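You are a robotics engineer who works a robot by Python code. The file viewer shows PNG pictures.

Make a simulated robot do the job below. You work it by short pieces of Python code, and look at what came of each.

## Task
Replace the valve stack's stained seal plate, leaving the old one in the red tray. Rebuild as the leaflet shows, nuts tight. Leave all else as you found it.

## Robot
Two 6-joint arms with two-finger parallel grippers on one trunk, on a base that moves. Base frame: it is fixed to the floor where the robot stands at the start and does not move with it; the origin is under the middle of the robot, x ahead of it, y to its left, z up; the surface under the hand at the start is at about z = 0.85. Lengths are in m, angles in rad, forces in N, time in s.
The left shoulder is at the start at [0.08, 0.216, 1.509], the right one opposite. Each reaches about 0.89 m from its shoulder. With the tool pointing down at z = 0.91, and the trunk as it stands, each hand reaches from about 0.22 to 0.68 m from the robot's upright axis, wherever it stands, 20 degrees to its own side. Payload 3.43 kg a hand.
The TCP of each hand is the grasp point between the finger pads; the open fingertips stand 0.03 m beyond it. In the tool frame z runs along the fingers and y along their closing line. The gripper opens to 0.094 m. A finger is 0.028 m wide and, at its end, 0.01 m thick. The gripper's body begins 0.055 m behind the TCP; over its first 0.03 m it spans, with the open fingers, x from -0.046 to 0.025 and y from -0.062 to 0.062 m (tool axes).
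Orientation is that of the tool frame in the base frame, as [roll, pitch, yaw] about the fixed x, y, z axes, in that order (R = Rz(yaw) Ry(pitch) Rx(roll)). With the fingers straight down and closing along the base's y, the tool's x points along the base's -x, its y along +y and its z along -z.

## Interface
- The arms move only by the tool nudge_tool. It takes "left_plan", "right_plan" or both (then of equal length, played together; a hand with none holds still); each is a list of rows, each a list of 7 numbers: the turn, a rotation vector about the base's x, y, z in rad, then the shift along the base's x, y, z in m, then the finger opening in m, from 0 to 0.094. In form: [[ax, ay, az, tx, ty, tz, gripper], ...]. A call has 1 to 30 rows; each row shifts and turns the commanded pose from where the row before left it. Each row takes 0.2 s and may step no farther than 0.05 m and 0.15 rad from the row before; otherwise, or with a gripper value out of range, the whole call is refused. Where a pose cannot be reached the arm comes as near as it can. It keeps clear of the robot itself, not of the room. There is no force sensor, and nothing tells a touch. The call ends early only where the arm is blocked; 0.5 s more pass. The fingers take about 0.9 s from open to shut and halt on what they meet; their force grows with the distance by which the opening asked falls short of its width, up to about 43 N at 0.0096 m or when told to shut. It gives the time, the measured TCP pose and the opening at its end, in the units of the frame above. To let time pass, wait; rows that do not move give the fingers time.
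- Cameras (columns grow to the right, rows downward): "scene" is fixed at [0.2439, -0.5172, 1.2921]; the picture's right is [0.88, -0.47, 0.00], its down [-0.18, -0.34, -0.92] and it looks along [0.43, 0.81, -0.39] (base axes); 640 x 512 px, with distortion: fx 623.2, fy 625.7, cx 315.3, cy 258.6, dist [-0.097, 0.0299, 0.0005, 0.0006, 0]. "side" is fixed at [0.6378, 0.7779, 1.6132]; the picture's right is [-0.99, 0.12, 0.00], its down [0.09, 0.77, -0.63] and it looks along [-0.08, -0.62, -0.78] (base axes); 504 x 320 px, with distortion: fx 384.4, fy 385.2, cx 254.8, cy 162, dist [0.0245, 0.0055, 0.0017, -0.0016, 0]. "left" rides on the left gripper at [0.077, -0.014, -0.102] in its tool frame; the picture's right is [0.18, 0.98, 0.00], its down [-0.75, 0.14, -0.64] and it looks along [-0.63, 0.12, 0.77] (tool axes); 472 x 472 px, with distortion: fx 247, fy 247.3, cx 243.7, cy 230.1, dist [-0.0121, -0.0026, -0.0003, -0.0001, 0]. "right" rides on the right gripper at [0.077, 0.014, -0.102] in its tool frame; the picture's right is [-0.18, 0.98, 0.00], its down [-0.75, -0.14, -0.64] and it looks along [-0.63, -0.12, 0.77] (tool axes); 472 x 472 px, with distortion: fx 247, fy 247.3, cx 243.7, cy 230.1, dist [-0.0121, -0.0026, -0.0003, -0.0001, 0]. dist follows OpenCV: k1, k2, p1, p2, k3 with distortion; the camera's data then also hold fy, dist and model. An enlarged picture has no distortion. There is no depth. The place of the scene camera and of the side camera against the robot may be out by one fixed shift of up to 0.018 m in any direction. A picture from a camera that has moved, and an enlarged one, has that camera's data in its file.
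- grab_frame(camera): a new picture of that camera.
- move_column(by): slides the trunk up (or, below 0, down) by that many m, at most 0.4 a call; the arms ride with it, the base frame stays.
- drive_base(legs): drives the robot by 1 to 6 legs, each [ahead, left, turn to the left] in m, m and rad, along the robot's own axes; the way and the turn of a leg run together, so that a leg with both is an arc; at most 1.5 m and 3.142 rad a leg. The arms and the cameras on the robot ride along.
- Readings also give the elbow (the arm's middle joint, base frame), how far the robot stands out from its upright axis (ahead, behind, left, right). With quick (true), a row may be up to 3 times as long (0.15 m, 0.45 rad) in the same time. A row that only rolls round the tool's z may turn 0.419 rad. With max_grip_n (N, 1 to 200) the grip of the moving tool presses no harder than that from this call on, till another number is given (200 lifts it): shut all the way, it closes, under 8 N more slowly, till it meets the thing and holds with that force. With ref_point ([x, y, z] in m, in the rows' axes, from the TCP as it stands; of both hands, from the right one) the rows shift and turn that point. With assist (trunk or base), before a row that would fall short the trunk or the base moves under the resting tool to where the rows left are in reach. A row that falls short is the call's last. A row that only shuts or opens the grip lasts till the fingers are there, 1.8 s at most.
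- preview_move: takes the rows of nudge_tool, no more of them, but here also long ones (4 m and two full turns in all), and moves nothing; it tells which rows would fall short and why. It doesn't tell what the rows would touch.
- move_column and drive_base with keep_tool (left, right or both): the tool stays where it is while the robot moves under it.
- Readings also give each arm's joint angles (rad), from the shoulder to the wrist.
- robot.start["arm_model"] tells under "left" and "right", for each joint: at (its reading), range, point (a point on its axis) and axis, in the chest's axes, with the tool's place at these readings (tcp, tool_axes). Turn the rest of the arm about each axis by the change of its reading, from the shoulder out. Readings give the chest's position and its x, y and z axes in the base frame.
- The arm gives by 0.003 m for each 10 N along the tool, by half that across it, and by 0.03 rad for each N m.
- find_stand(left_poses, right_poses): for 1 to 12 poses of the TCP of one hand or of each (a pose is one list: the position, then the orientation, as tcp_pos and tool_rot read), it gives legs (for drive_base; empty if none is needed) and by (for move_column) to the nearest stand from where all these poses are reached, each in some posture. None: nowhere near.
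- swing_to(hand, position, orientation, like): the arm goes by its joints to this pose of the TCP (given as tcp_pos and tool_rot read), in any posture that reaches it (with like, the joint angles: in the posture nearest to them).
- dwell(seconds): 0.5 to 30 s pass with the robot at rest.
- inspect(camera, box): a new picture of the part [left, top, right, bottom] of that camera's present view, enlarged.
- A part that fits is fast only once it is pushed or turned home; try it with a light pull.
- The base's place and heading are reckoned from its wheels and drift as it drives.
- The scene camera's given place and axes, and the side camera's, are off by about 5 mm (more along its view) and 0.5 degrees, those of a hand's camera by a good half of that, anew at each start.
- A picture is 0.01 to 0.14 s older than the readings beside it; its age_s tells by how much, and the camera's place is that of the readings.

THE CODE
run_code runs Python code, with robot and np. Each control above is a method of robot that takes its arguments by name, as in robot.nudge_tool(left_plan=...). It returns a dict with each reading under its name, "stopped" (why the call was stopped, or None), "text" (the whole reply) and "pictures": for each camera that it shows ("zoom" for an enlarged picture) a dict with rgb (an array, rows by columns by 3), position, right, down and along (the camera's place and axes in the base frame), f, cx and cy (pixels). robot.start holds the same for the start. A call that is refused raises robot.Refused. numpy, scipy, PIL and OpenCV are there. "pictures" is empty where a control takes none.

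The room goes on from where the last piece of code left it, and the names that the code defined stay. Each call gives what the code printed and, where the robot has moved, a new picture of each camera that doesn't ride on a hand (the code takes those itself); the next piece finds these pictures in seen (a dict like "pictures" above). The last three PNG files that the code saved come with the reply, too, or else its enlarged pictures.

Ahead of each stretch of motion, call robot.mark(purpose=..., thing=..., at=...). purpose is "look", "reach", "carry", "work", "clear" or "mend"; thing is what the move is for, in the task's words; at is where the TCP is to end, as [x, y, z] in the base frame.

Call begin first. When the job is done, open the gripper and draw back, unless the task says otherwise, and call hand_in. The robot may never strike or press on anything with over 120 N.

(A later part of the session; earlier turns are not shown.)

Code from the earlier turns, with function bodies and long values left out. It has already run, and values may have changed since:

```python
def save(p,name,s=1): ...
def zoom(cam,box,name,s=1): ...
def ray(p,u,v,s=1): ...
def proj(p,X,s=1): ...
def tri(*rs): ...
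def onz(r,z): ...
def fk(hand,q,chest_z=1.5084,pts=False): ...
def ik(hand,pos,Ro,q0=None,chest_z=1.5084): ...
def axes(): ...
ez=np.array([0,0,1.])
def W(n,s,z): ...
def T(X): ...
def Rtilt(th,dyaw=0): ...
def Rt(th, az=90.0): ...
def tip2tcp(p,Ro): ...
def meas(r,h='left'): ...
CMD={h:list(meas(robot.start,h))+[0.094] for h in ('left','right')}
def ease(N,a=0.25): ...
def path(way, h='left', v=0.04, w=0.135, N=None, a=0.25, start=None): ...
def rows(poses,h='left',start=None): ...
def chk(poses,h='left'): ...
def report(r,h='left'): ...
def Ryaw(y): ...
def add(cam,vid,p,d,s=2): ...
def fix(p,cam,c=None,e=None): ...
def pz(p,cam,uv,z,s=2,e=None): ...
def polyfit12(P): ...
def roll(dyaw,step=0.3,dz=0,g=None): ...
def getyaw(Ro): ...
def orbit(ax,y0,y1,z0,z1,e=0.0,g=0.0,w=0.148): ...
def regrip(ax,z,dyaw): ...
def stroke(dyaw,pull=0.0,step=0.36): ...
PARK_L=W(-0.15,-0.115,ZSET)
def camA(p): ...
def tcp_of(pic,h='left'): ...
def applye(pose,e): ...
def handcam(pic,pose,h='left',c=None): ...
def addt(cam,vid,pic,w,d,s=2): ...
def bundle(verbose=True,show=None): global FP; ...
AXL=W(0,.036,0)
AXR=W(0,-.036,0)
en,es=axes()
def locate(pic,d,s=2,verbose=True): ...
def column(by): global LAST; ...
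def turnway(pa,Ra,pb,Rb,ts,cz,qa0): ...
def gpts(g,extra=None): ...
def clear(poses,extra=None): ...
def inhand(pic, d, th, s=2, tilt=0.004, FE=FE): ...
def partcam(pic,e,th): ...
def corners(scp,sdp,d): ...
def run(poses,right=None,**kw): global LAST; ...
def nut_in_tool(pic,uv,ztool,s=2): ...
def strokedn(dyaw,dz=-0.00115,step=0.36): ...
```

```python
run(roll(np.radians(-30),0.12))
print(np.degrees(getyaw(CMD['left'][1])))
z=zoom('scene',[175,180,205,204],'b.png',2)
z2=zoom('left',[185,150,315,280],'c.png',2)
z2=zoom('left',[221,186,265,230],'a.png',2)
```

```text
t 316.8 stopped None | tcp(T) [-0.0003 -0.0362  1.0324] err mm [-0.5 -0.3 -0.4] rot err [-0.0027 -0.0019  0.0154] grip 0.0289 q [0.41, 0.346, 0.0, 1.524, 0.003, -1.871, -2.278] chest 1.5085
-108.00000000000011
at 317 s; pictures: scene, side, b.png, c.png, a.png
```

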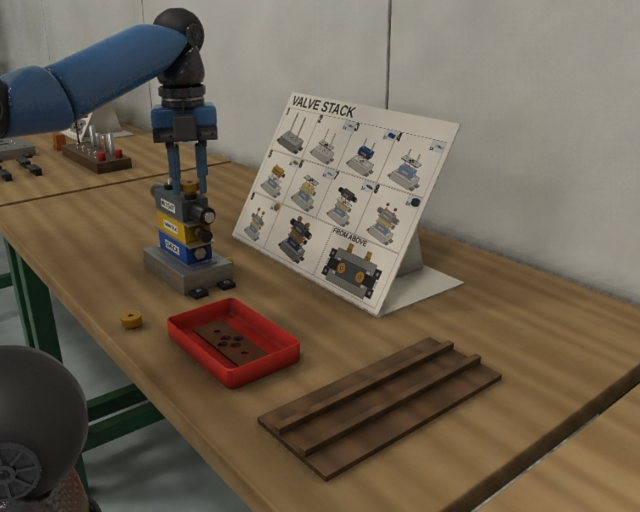

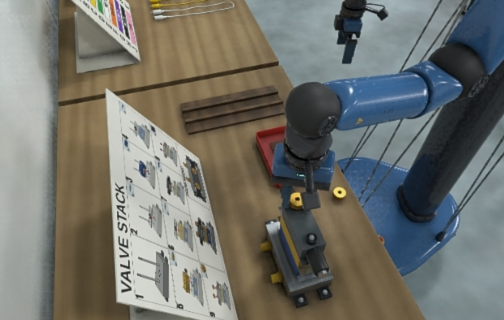

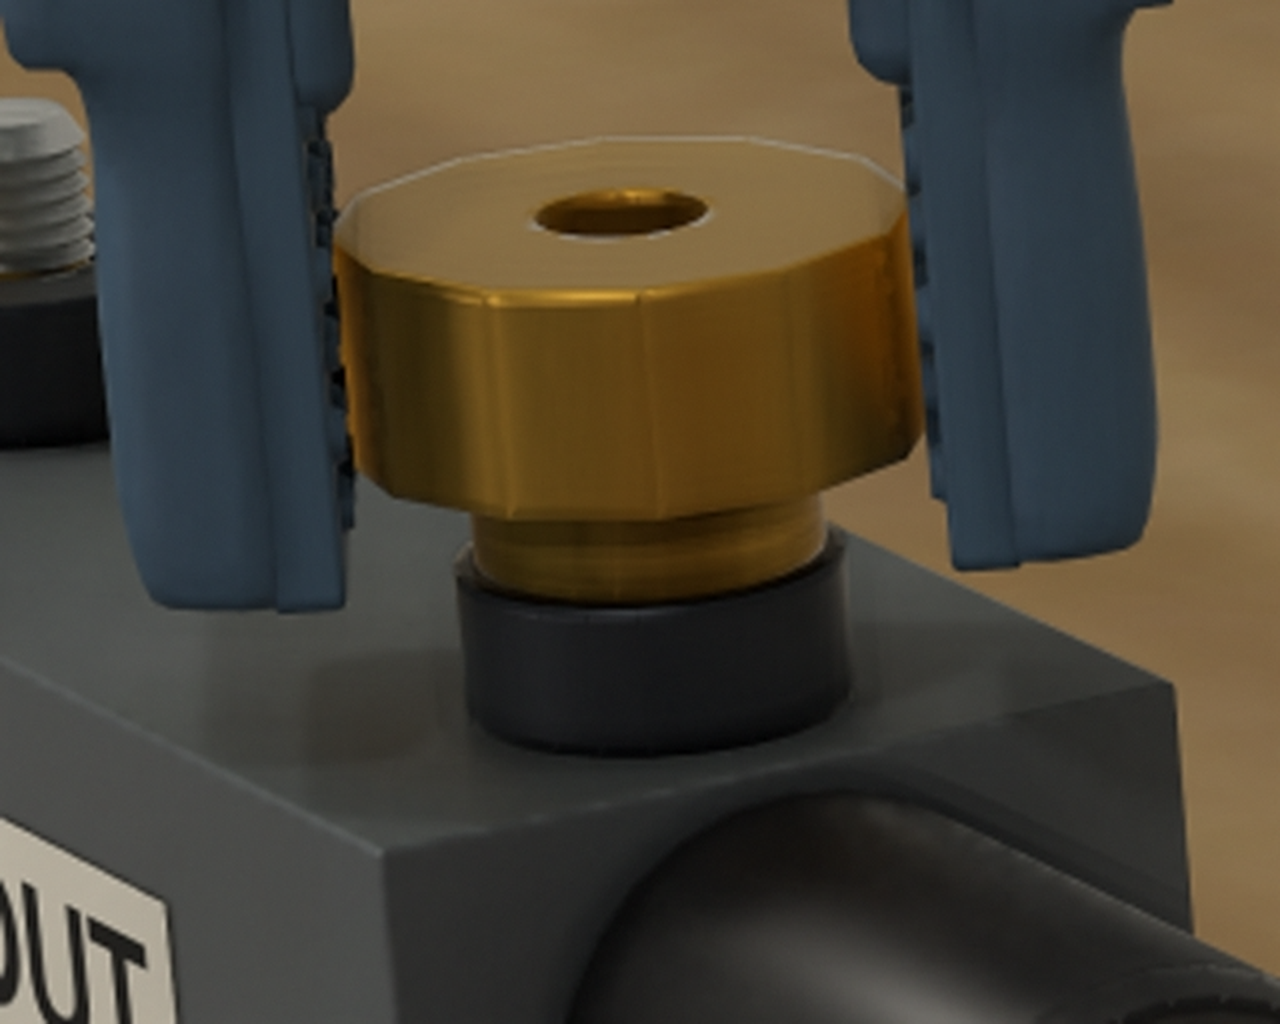

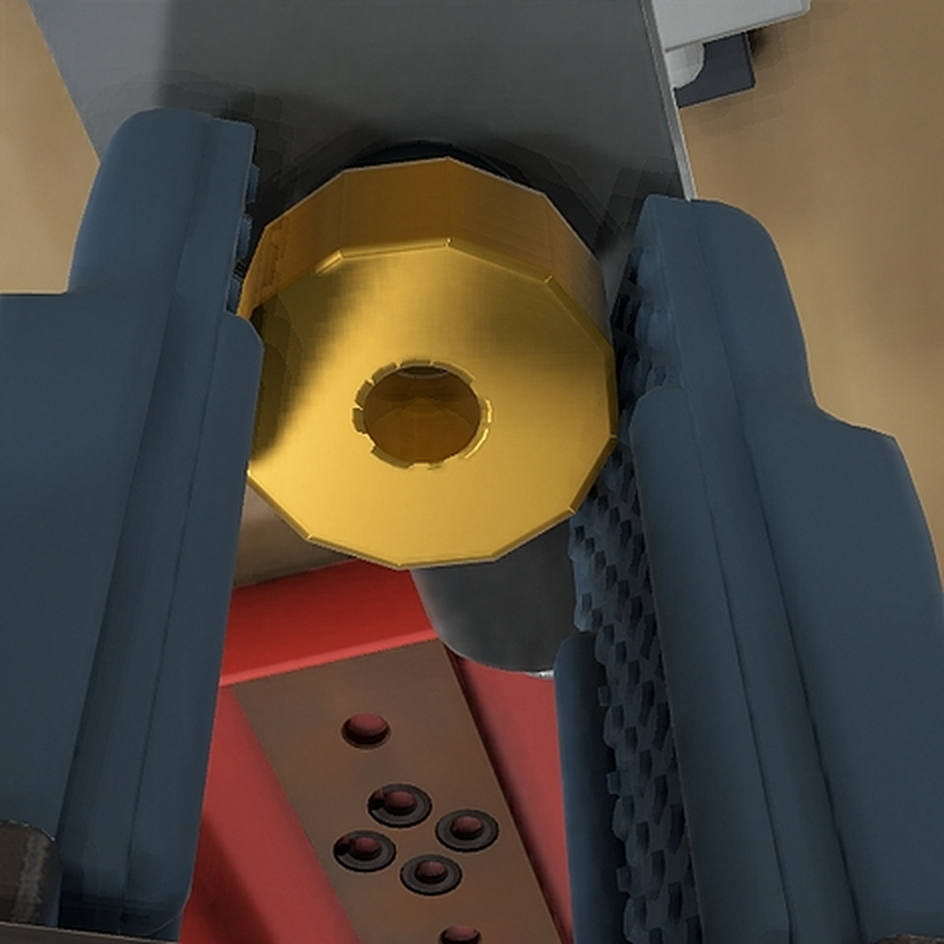

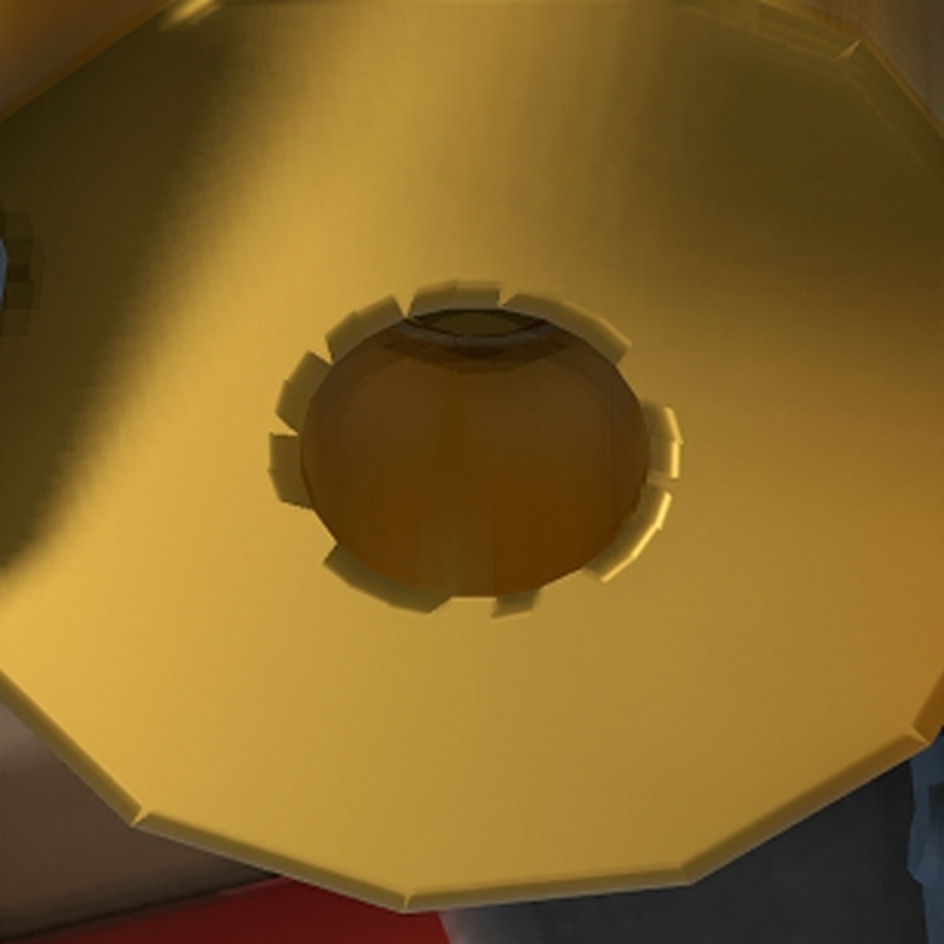

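```python
def nutvert(box=[175,180,205,204],name='b.png'):
    return zoom('scene',box,name,2)
run(roll(np.radians(-30),0.12))
print(np.degrees(getyaw(CMD['left'][1])))
z=zoom('scene',[175,180,205,204],'b.png',2)
z2=zoom('left',[185,150,315,280],'c.png',2)
z2=zoom('left',[221,186,265,230],'a.png',2)
```

```text
t 318.7 stopped None | tcp(T) [-0.0001 -0.0357  1.0325] err mm [-0.3  0.2 -0.3] rot err [-0.0024  0.0032  0.024 ] grip 0.028 q [0.41, 0.347, 0.0, 1.522, 0.002, -1.873, -2.794] chest 1.5085
-138.0000000000001
at 319 s; pictures: scene, side, b.png, c.png, a.png
```

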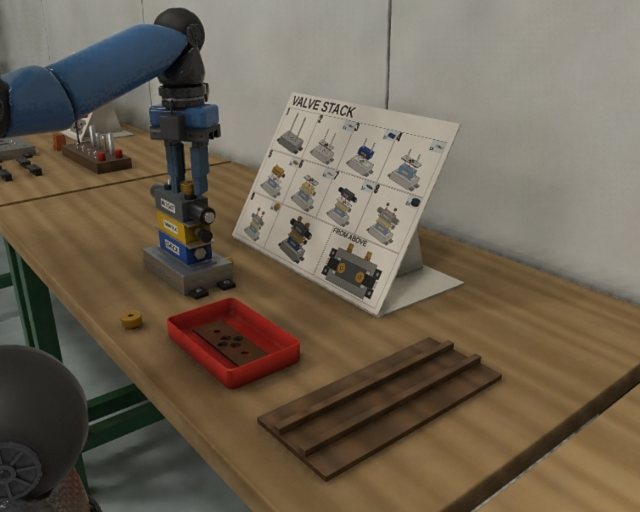

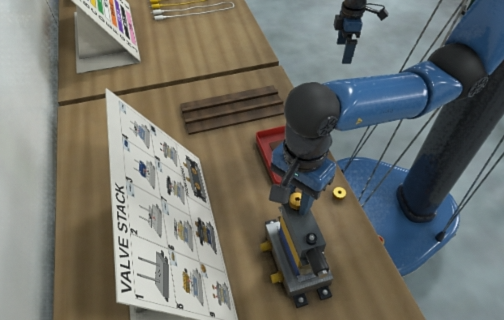

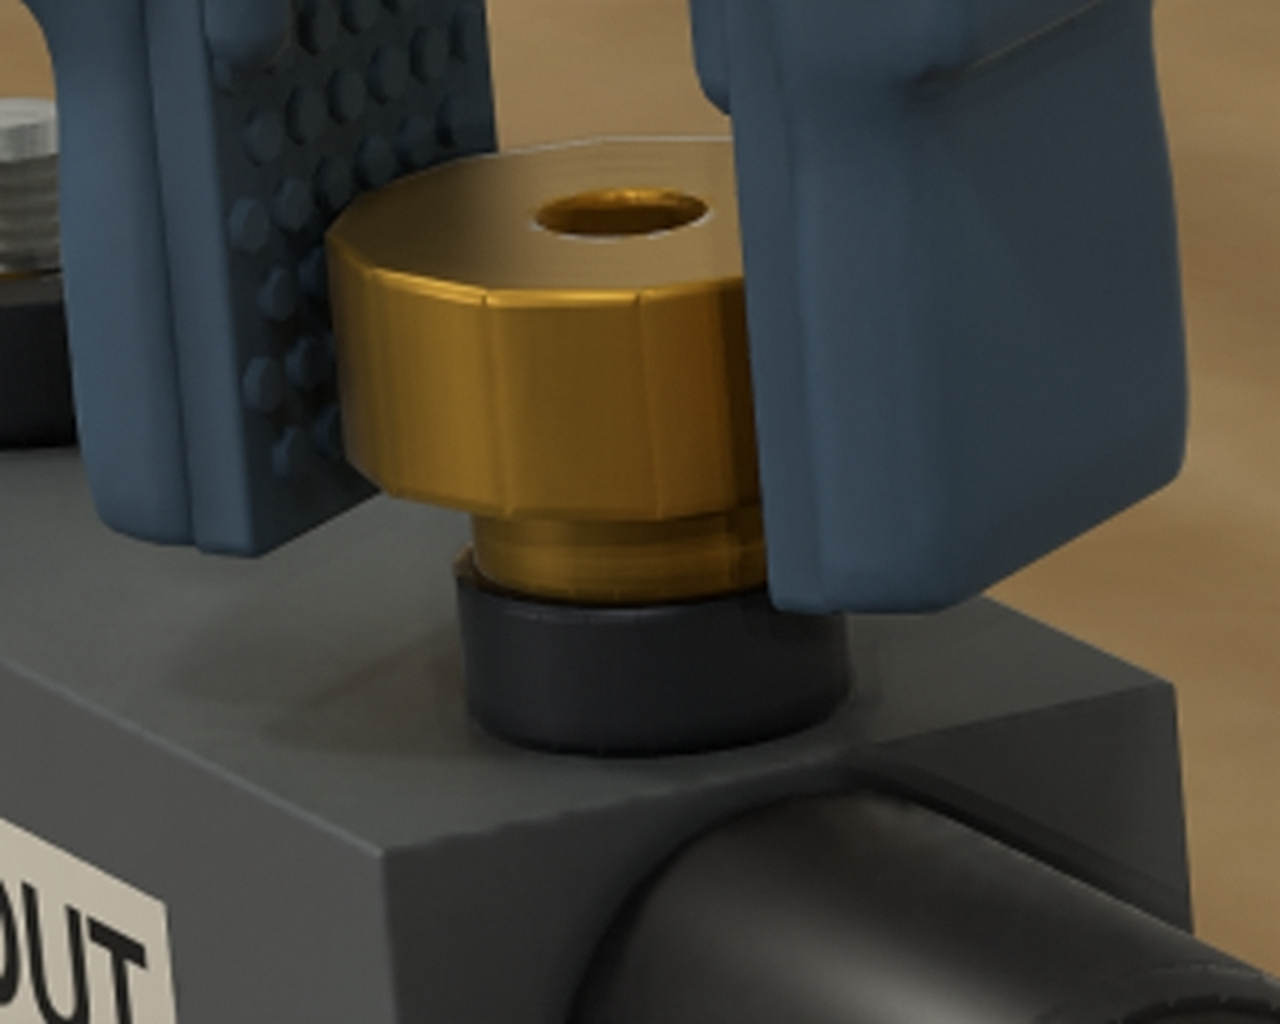

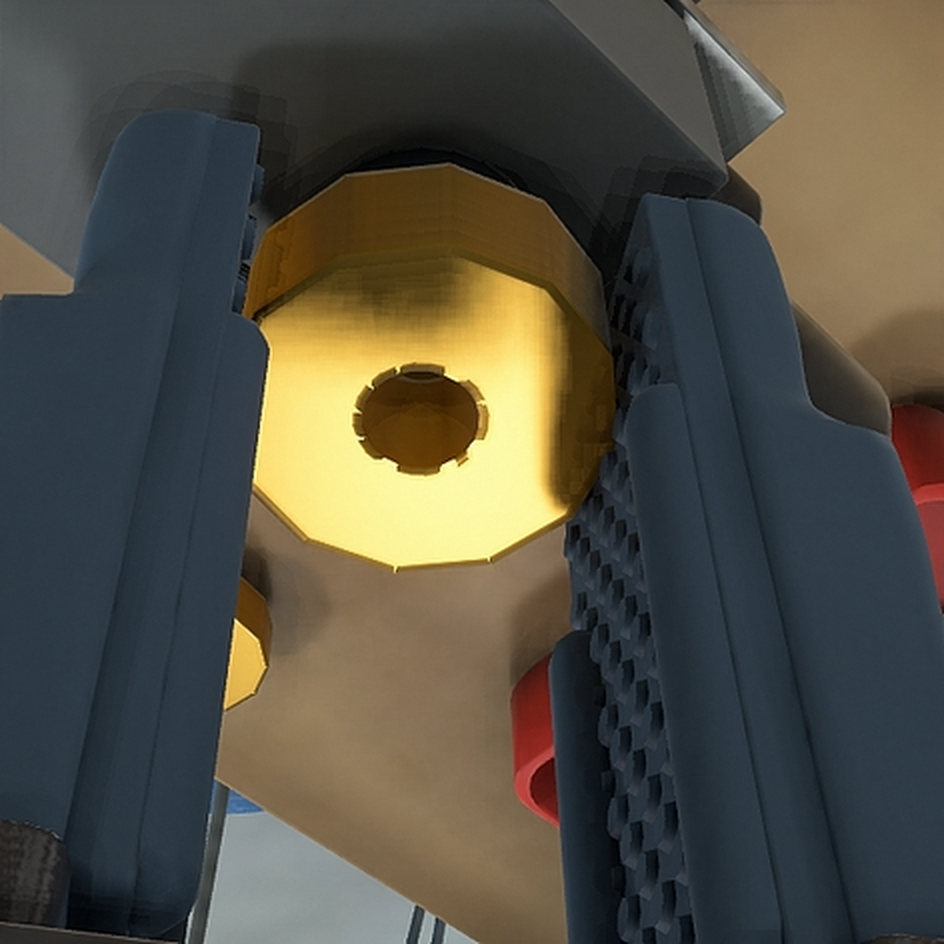

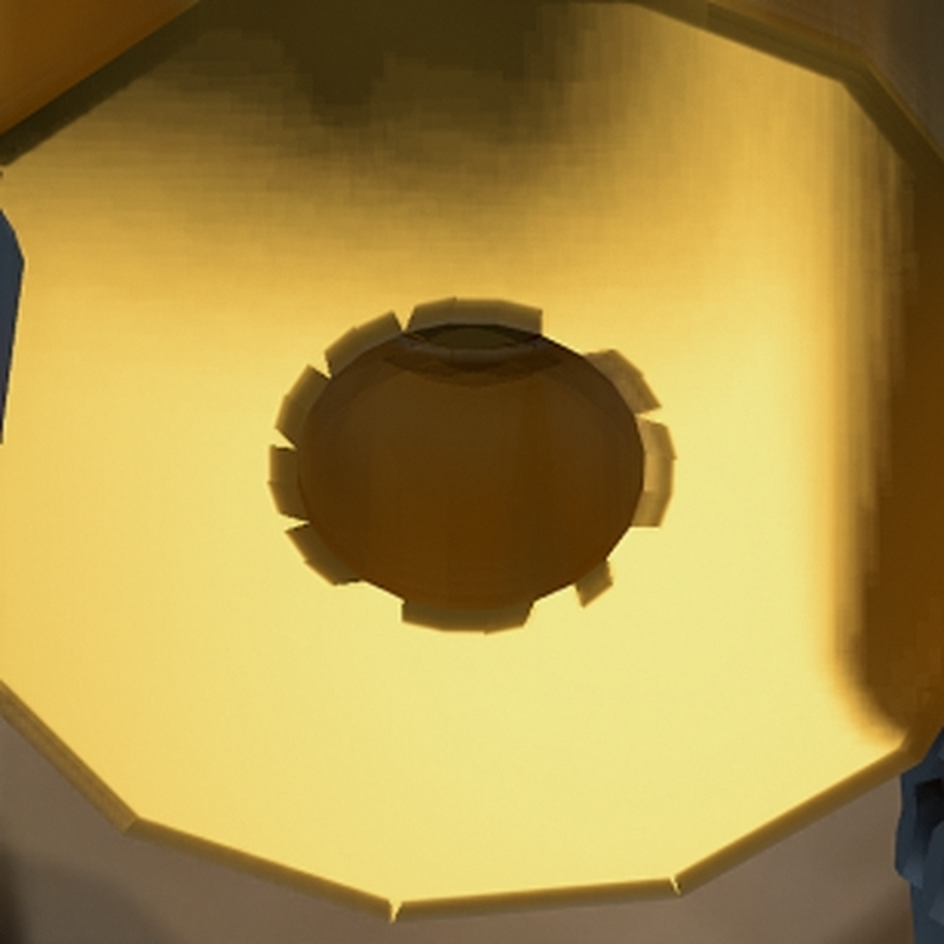

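```python
p,Ro,_=CMD['left']
robot.mark(purpose='clear',thing='right nut',at=[float(AXR[0]),float(AXR[1]),1.056])
d=np.radians
print(np.allclose(Ryaw(d(-138)),Ro,atol=1e-6), T(PARK_L))
hov=np.r_[PARK_L[:2],0.9124]
way=[(np.r_[AXR[:2],1.054],Ryaw(d(-122)),0.042,1.3),(W(-0.055,-0.045,1.048),Ryaw(d(-80)),0.042),(W(-0.118,-0.085,0.975),Ryaw(d(-15)),0.042),(hov+np.array([0.001,0.001,0.018]),Ryaw(d(22)),0.042),(hov,Ryaw(d(31)),0.042,1.3)]
ps=path(way,start=[p,Ro,0.040],w=0.14,a=0.15)
print(len(ps))
for q in ps: print(np.round(T(q[0]),4),round(np.degrees(getyaw(q[1])),1))
op=[(p,Ro,0.040)]
print(robot.preview_move(left_plan=rows(op+ps[:29]))['text'])
```

```text
True [-0.1489 -0.1146  0.8824]
26
[ 0.0002 -0.0359  1.0342] -137.2
[ 0.0002 -0.0359  1.0387] -134.8
[ 0.0002 -0.0359  1.0456] -130.9
[ 0.0002 -0.0359  1.0526] -125.4
[-0.0006 -0.036   1.0539] -118.4
[-0.0075 -0.0367  1.0534] -110.4
[-0.0192 -0.0382  1.0525] -102.5
[-0.033  -0.0402  1.0511] -94.5
[-0.0463 -0.0427  1.0495] -86.5
[-0.0566 -0.0456  1.0476] -78.5
[-0.0653 -0.049   1.0435] -70.5
[-0.0736 -0.0531  1.0368] -62.5
[-0.0816 -0.0578  1.028 ] -54.6
[-0.0894 -0.0629  1.0178] -46.6
[-0.0969 -0.0683  1.0067] -38.6
[-0.1042 -0.0739  0.9954] -30.6
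[-0.1114 -0.0796  0.9845] -22.6
[-0.1183 -0.0853  0.9746] -14.6
[-0.126  -0.0921  0.9654] -6.6
[-0.134  -0.1     0.9562] 1.3
[-0.1413 -0.1074  0.9467] 9.3
[-0.1463 -0.1125  0.9367] 17.3
[-0.1481 -0.1141  0.9269] 23.9
[-0.1487 -0.1145  0.919 ] 27.8
[-0.1488 -0.1146  0.9141] 30.2
[-0.1489 -0.1146  0.9124] 31.0
every row is in reach
at 319 s; pictures: scene, side
```

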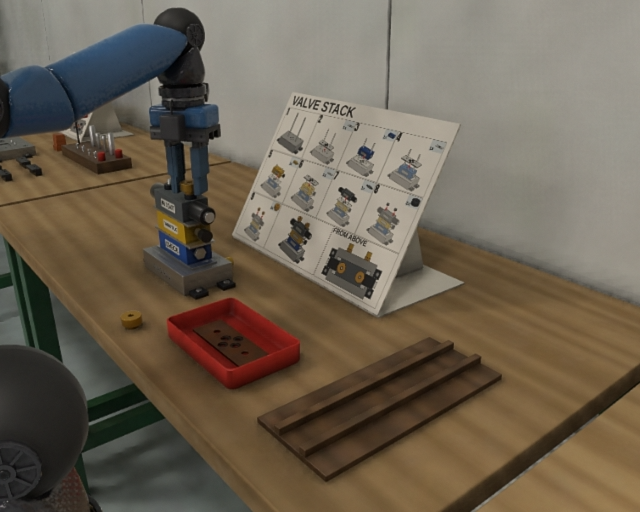

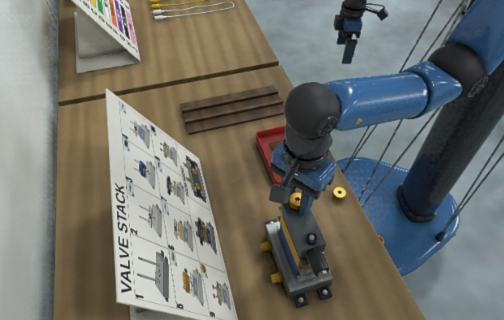

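```python
robot.mark(purpose='reach',thing='left nut',at=list(map(float,hov)))
run([(p,Ro,0.040)]*3+ps)
pic=zoom('left',[175,110,325,260],'a.png',2)
z=zoom('scene',[135,150,225,222],'b.png',2)
```

```text
t 325.6 stopped None | tcp(T) [-0.1494 -0.1145  0.9128] err mm [-0.6  0.1  0.4] rot err [ 0.0004 -0.0056  0.0055] grip 0.042 q [0.274, -0.122, 0.0, 1.73, 0.002, -1.602, 0.272] chest 1.5081
at 326 s; pictures: scene, side, a.png, b.png
```

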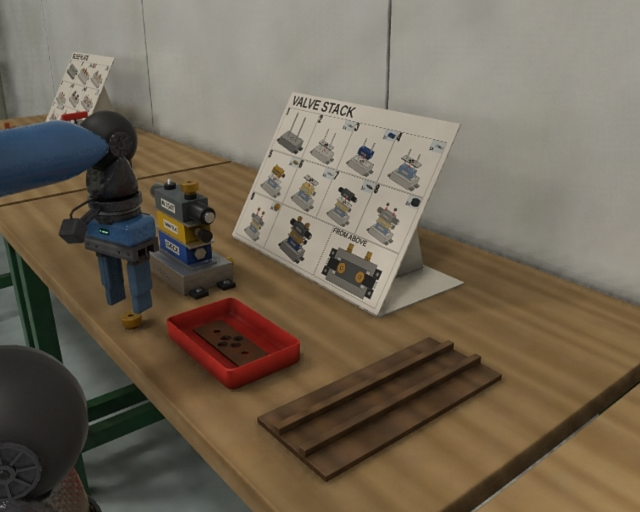

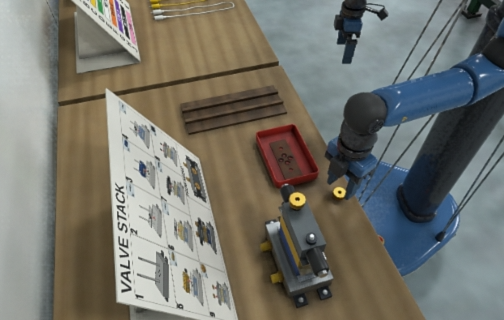

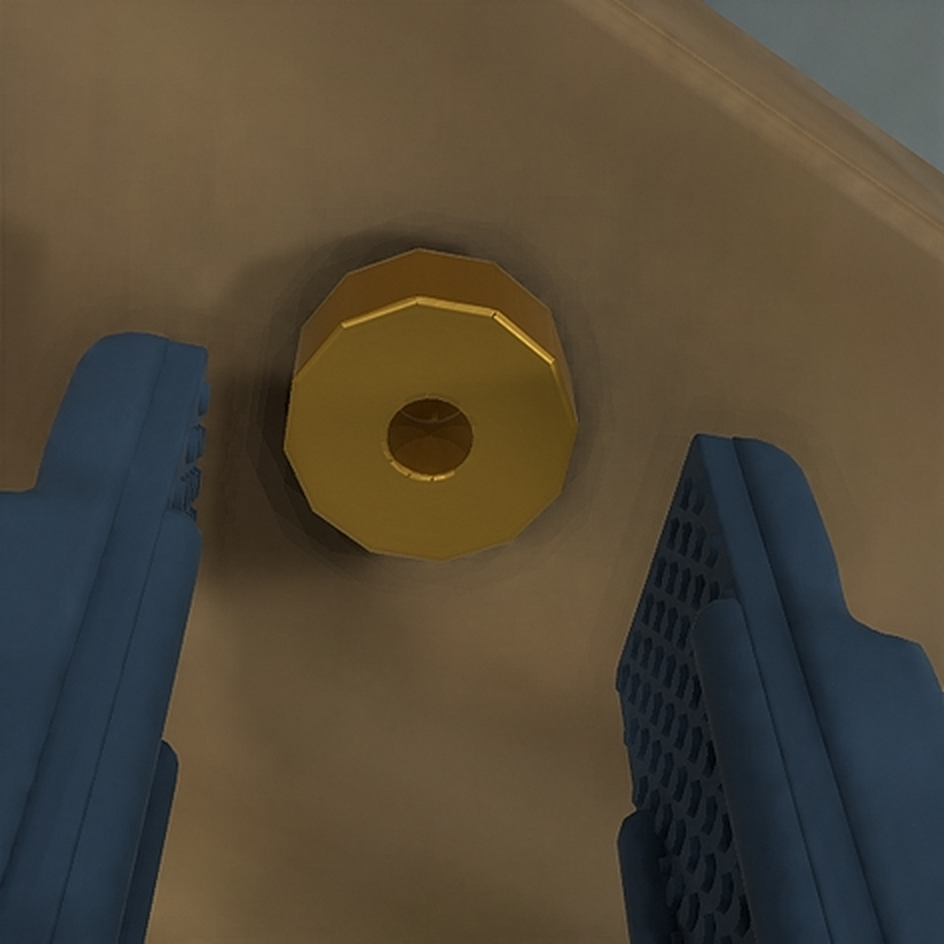

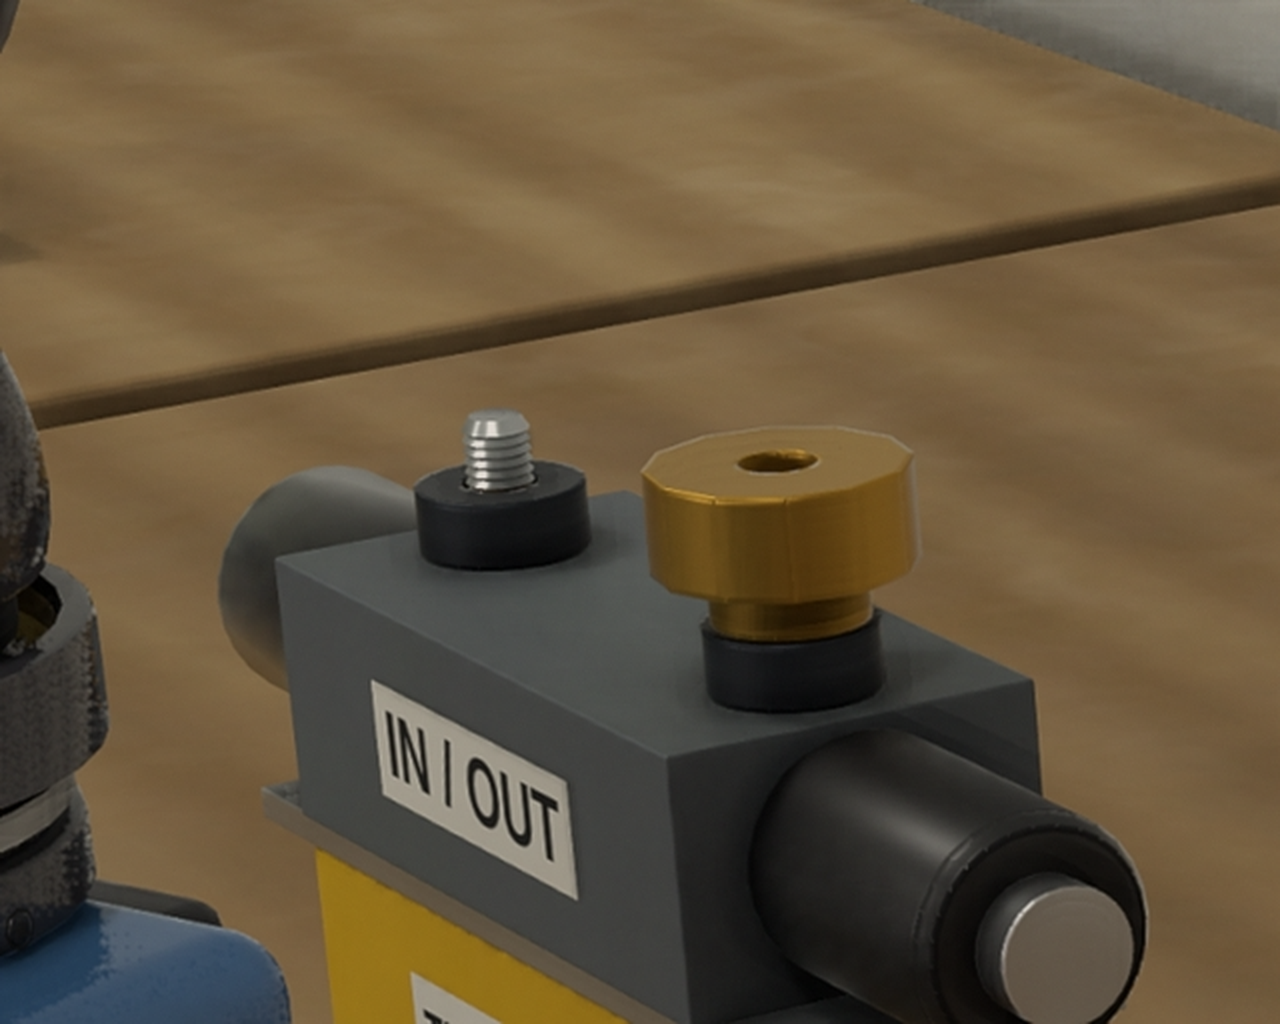

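```python
c=nut_in_tool(pic,(430.5,436),0.9126-0.8679);print(c)
for uv in [(418,297),(496,311),(556,361),(578,432),(284,447),(442,561)]:
    q=nut_in_tool(pic,uv,0.9126-0.8679)-c;print(np.round(q,4),np.degrees(np.arctan2(q[1],q[0]))%30)
z2=zoom('left',[185,150,315,280],'c.png',2)
print(nut_in_tool(z2,(421,420),0.0146))
```

```text
[0.0009 0.0001 0.0447]
[ 0.0142 -0.0039  0.    ] 14.815158230498476
[0.0142 0.0037 0.    ] 14.717565170466512
[0.0103 0.0106 0.    ] 15.849228631959782
[0.0032 0.0146 0.    ] 17.645173693768157
[-0.004  -0.0144  0.    ] 14.607171152993786
[-0.0144  0.0039  0.    ] 14.708841890402567
[-0.0004  0.0001  0.0146]
at 326 s; pictures: c.png
```

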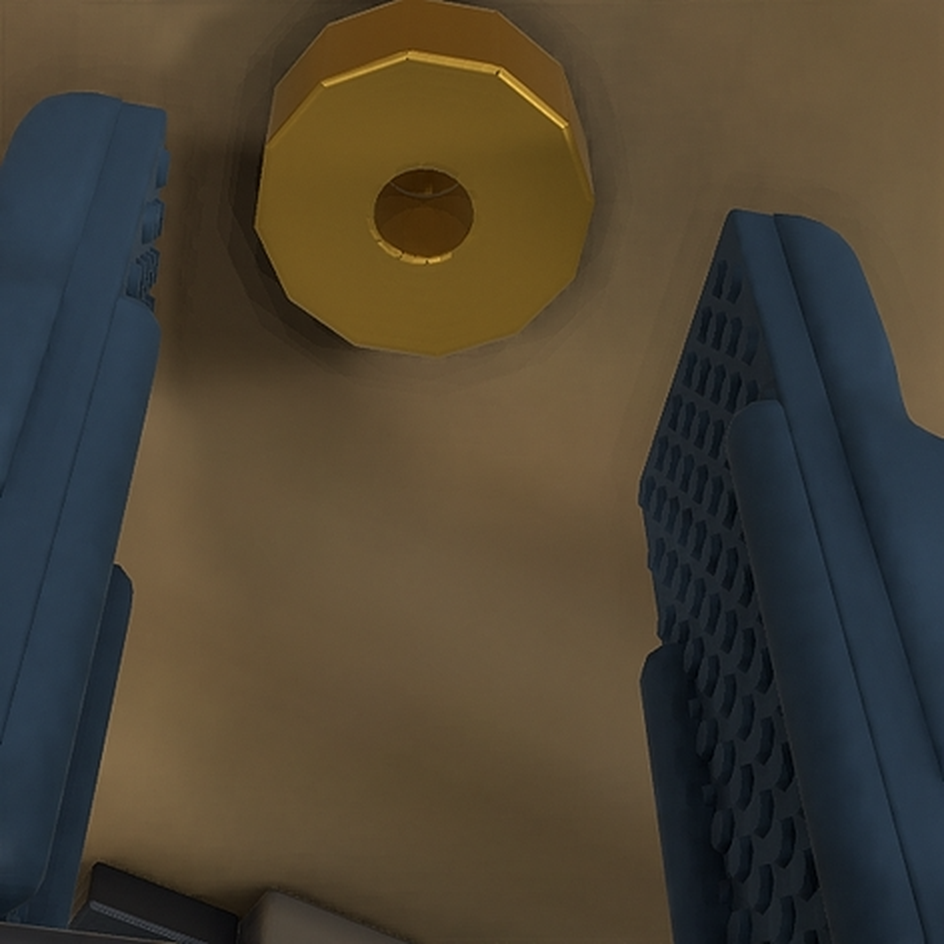

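```python
Ro=CMD['left'][1]
g=np.r_[(hov+Ro[:,0]*0.001)[:2],0.8826]
robot.mark(purpose='reach',thing='left nut',at=list(map(float,g)))
run(path([(g,Ro,0.038)],v=0.009))
z2=zoom('left',[185,150,315,280],'c.png',2)
```

```text
t 326.8 stopped None | tcp(T) [-0.1496 -0.1145  0.8838] err mm [0.2 0.5 1.2] rot err [-0.0007 -0.0039  0.0055] grip 0.0385 q [0.274, -0.113, 0.0, 1.627, 0.002, -1.51, 0.271] chest 1.5081
at 327 s; pictures: scene, side, c.png
```

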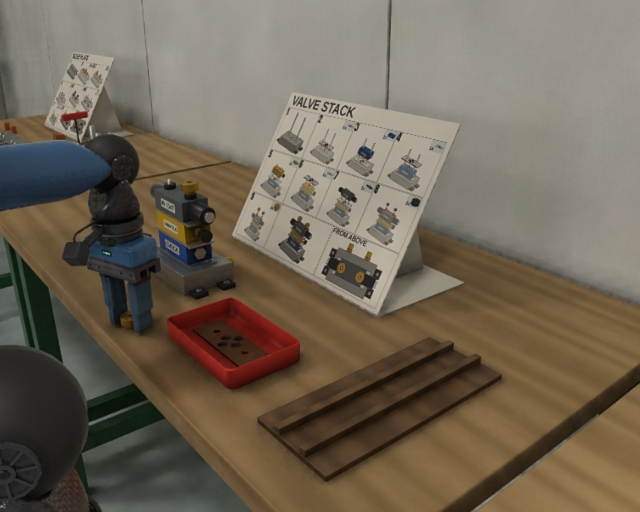

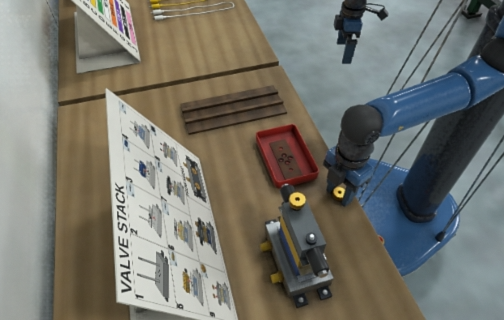

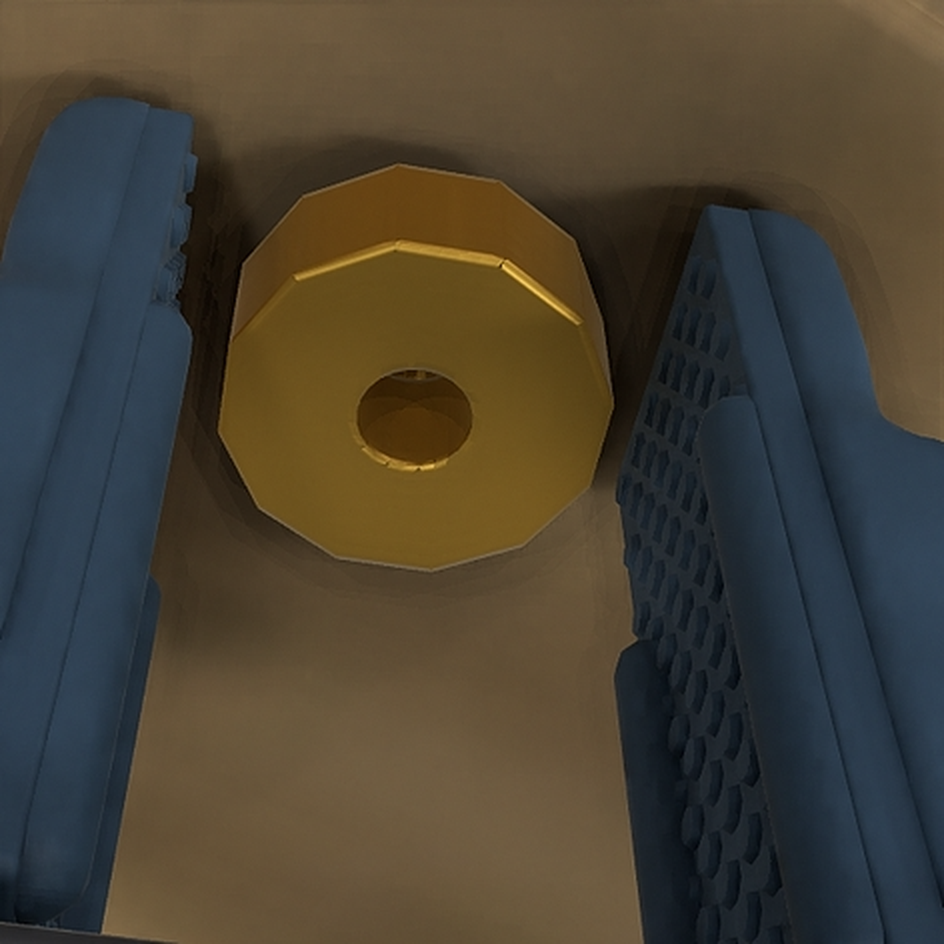

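```python
p,Ro,_=CMD['left']
hv=np.r_[AXL[:2],1.047]
way=[(p+ez*0.035,Ryaw(d(42)),0.0,1.4),(W(-0.120,-0.068,0.975),Ryaw(d(88)),0.0),(W(-0.055,0.018,1.046),Ryaw(d(150)),0.0),(np.r_[AXL[:2],1.0525]-en*0.006,Ryaw(d(184)),0.0),(hv,Ryaw(d(195)),0.0,1.4)]
ps=path(way,start=[p,Ro,0.0],w=0.14,a=0.15)
print(len(ps))
for q in ps: print(np.round(T(q[0]),4),round(np.degrees(getyaw(q[1])),1))
t=robot.preview_move(left_plan=rows(ps[:30]))['text'];print(t)
if 'every row' in t:
    robot.mark(purpose='reach',thing='left nut',at=list(map(float,p)))
    run([(p,Ro,0.0)])
    z2=zoom('left',[185,150,315,280],'c.png',2)
```

```text
26
[-0.1498 -0.115   0.8851] 31.7
[-0.1498 -0.115   0.8927] 33.9
[-0.1498 -0.115   0.9048] 37.4
[-0.1498 -0.1149  0.9187] 42.6
[-0.1481 -0.1123  0.9307] 50.5
[-0.1442 -0.1058  0.9411] 58.3
[-0.1386 -0.0968  0.9504] 66.1
[-0.132  -0.0864  0.9591] 73.9
[-0.1252 -0.0758  0.9677] 81.7
[-0.1188 -0.0662  0.9769] 89.5
[-0.1121 -0.0558  0.9871] 97.4
[-0.1047 -0.0441  0.998 ] 105.2
[-0.0968 -0.0318  1.0091] 113.0
[-0.0885 -0.0194  1.0198] 120.8
[-0.0798 -0.0074  1.0295] 128.6
[-0.0708  0.0035  1.0375] 136.5
[-0.0617  0.0127  1.0434] 144.3
[-0.0524  0.0197  1.0466] 152.1
[-0.0403  0.0257  1.0489] 159.9
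[-0.0267  0.0309  1.0507] 167.7
[-0.0144  0.0345  1.052 ] 175.5
[-0.0064  0.0361  1.0525] -176.6
[-0.0026  0.0362  1.0513] -171.4
[-0.0007  0.0361  1.0491] -167.9
[-0.0001  0.0361  1.0475] -165.7
[0.     0.0361 1.047 ] -165.0
every row is in reach
t 327.8 stopped None | tcp(T) [-0.1495 -0.1144  0.8836] err mm [0.3 0.6 1. ] rot err [-0.0007 -0.0039  0.0055] grip 0.0279 q [0.274, -0.113, 0.0, 1.625, 0.002, -1.51, 0.271] chest 1.5081
at 328 s; pictures: scene, side, c.png
```

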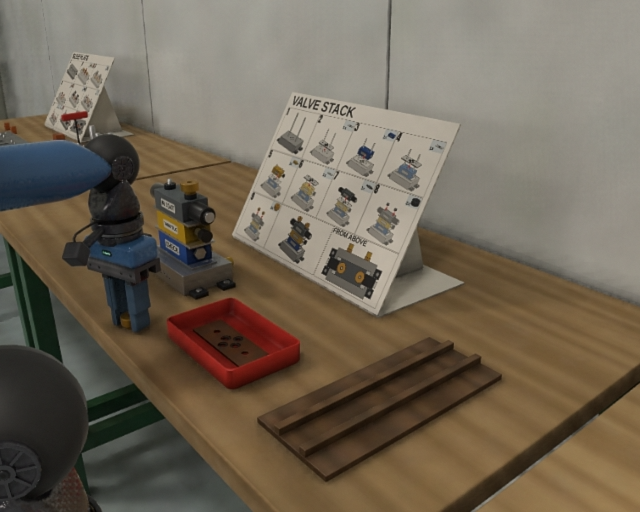

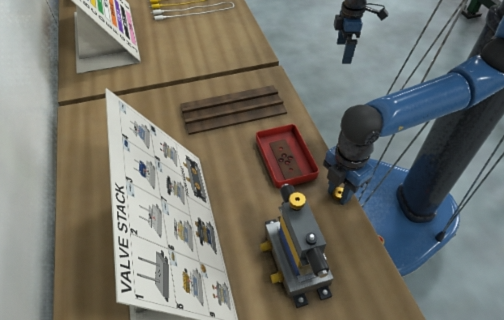

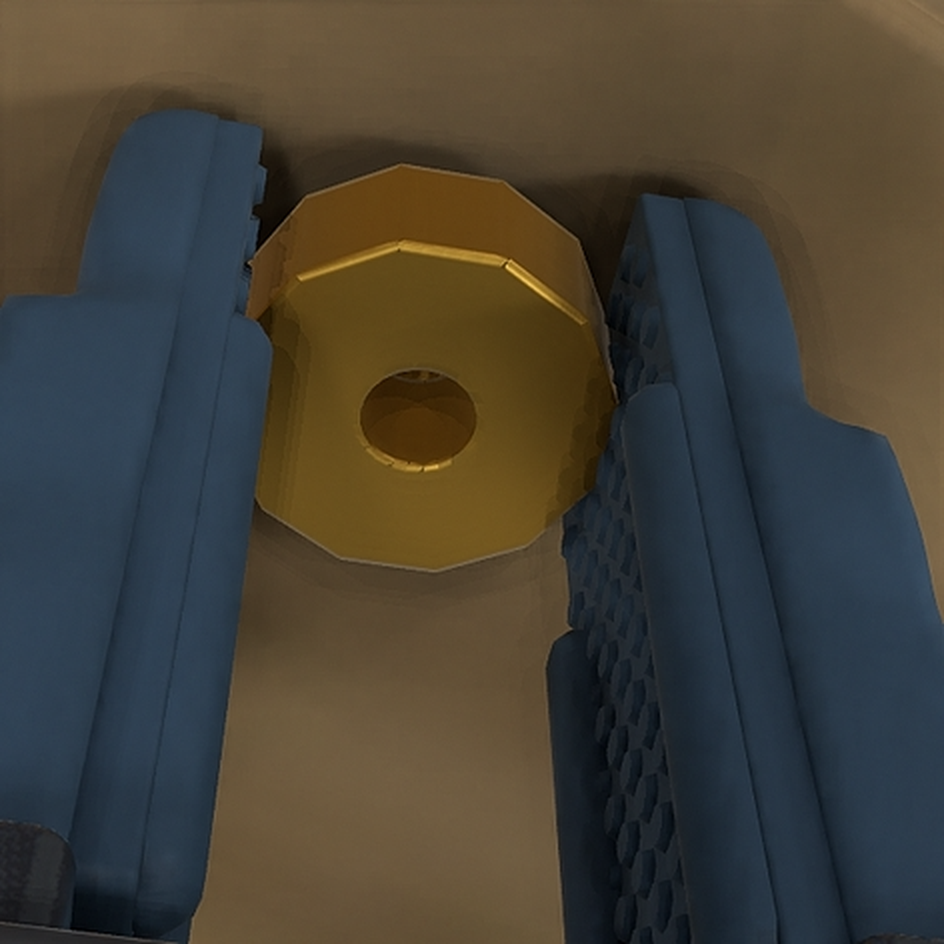

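```python
robot.mark(purpose='carry',thing='left nut',at=list(map(float,hv)))
run(ps)
z=zoom('scene',[125,140,215,212],'a.png',2)
z2=zoom('left',[185,150,315,280],'c.png',2)
z3=zoom('side',[285,205,340,260],'b.png',2)
```

```text
t 333.4 stopped None | tcp(T) [-0.0006  0.0344  1.0483] err mm [-0.6 -1.7  1.3] rot err [-0.0012  0.0028  0.0082] grip 0.0279 q [0.552, 0.412, 0.0, 1.471, 0.0, -1.885, 2.861] chest 1.5081
at 333 s; pictures: scene, side, a.png, c.png, b.png
```

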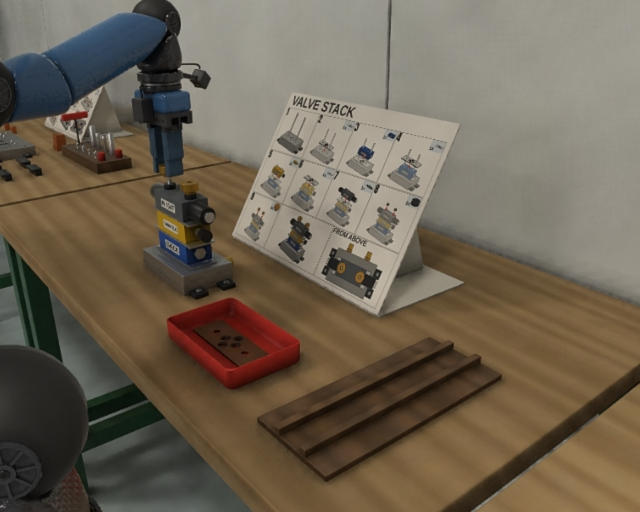

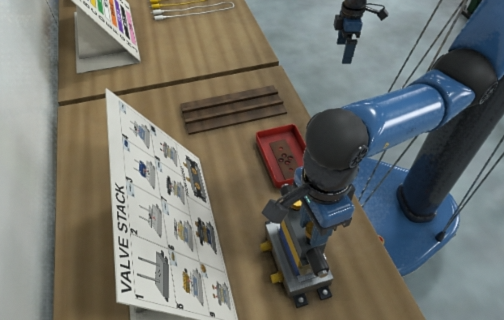

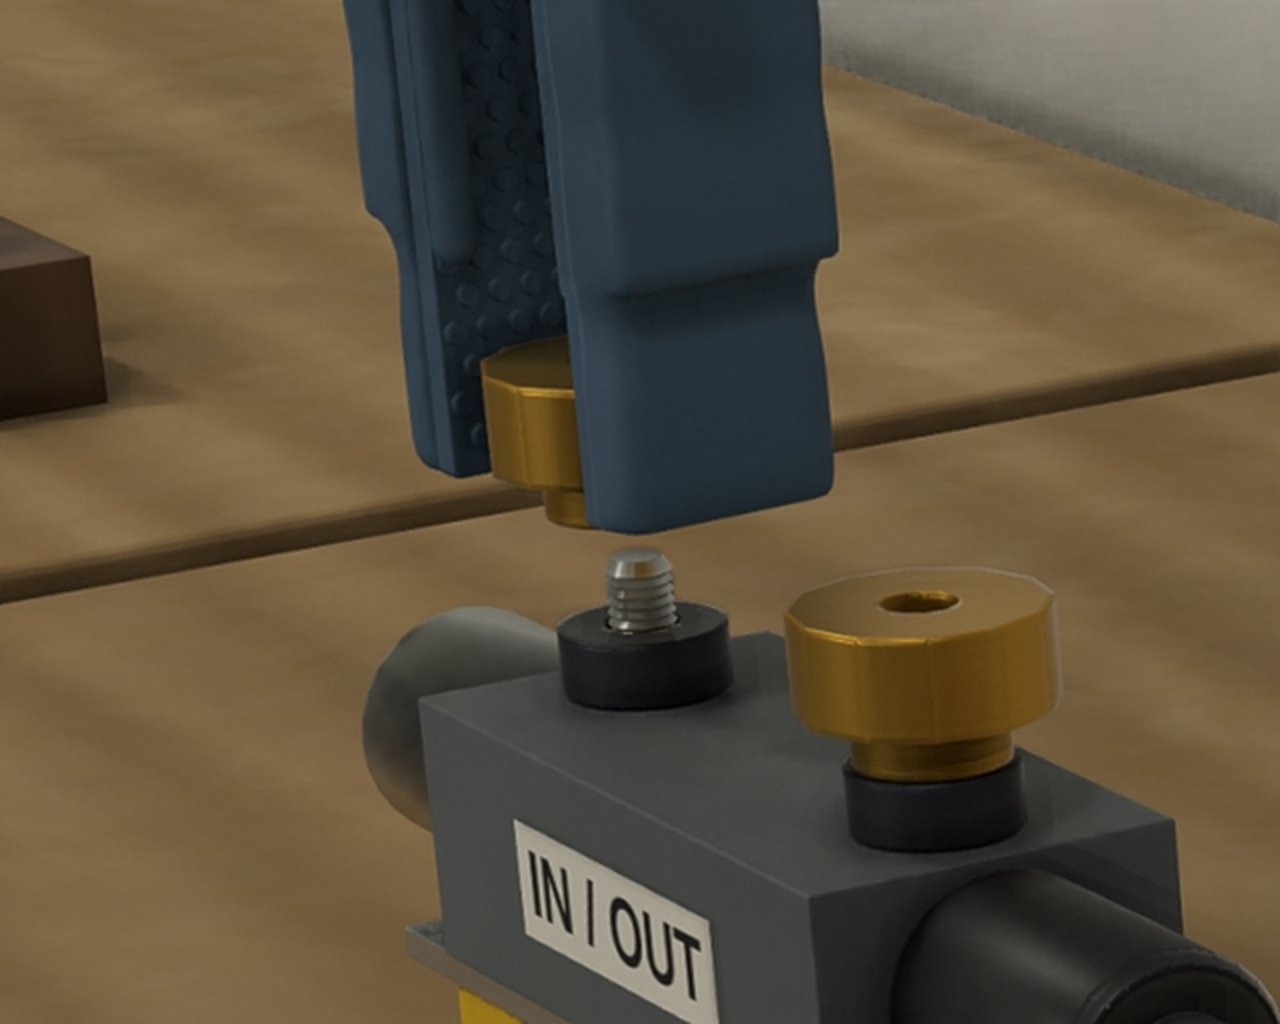

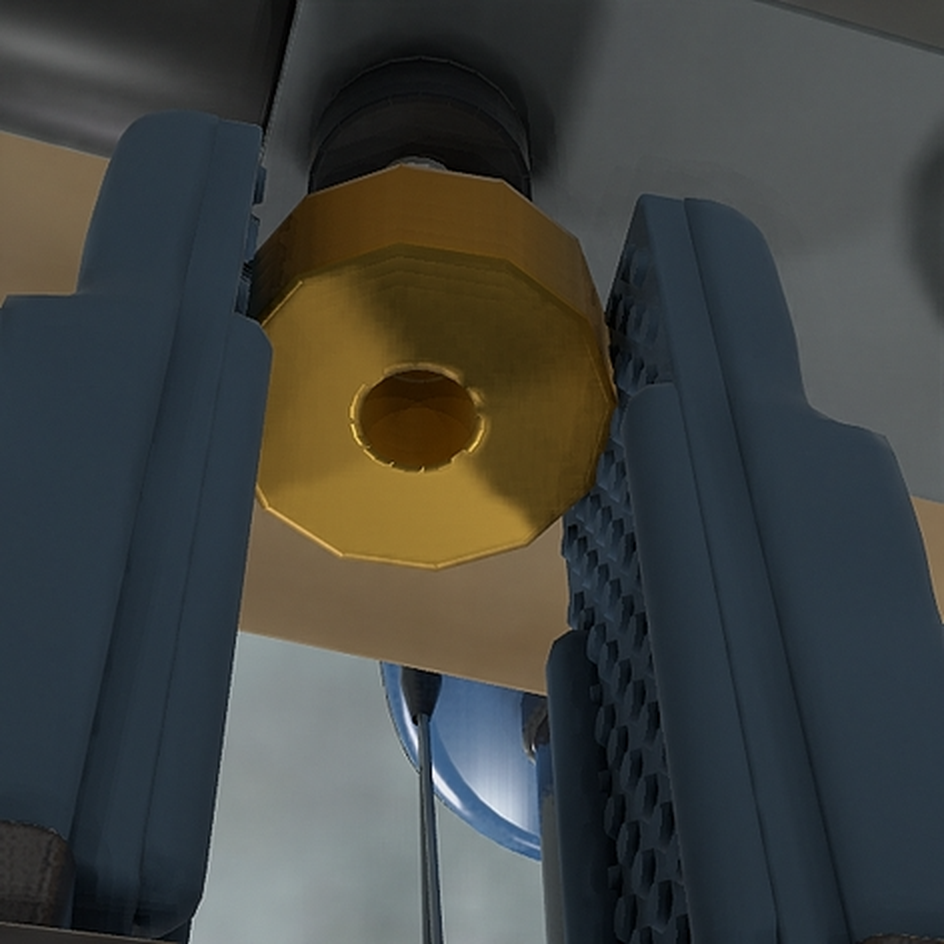

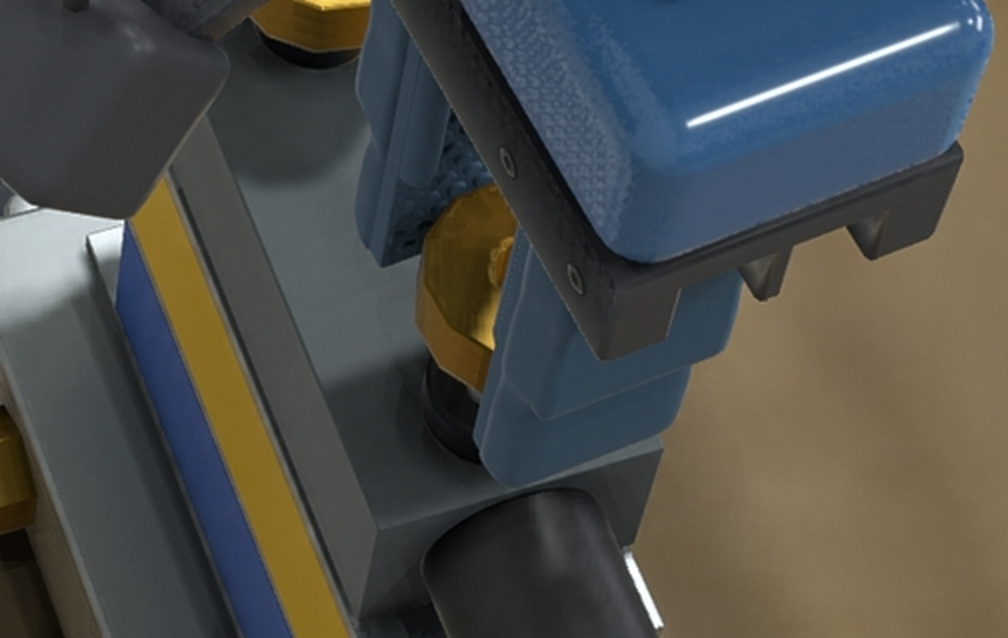

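```python
Ro=CMD['left'][1]
AL2=AXL+np.array([0.0012,0.0010,0])
q=np.r_[AL2[:2],1.0432]
robot.mark(purpose='carry',thing='left nut',at=[float(AL2[0]),float(AL2[1]),1.0378])
run(path([(q,Ro,0.0)],v=0.002))
z=zoom('scene',[125,140,215,212],'a.png',2)
z2=zoom('left',[185,150,315,280],'c.png',2)
```

```text
t 334.5 stopped None | tcp(T) [0.0011 0.0369 1.0438] err mm [-0.3 -0.   0.6] rot err [-0.0012  0.0028  0.0072] grip 0.0279 q [0.552, 0.415, 0.0, 1.452, 0.0, -1.869, 2.859] chest 1.5081
at 334 s; pictures: scene, side, a.png, c.png
```

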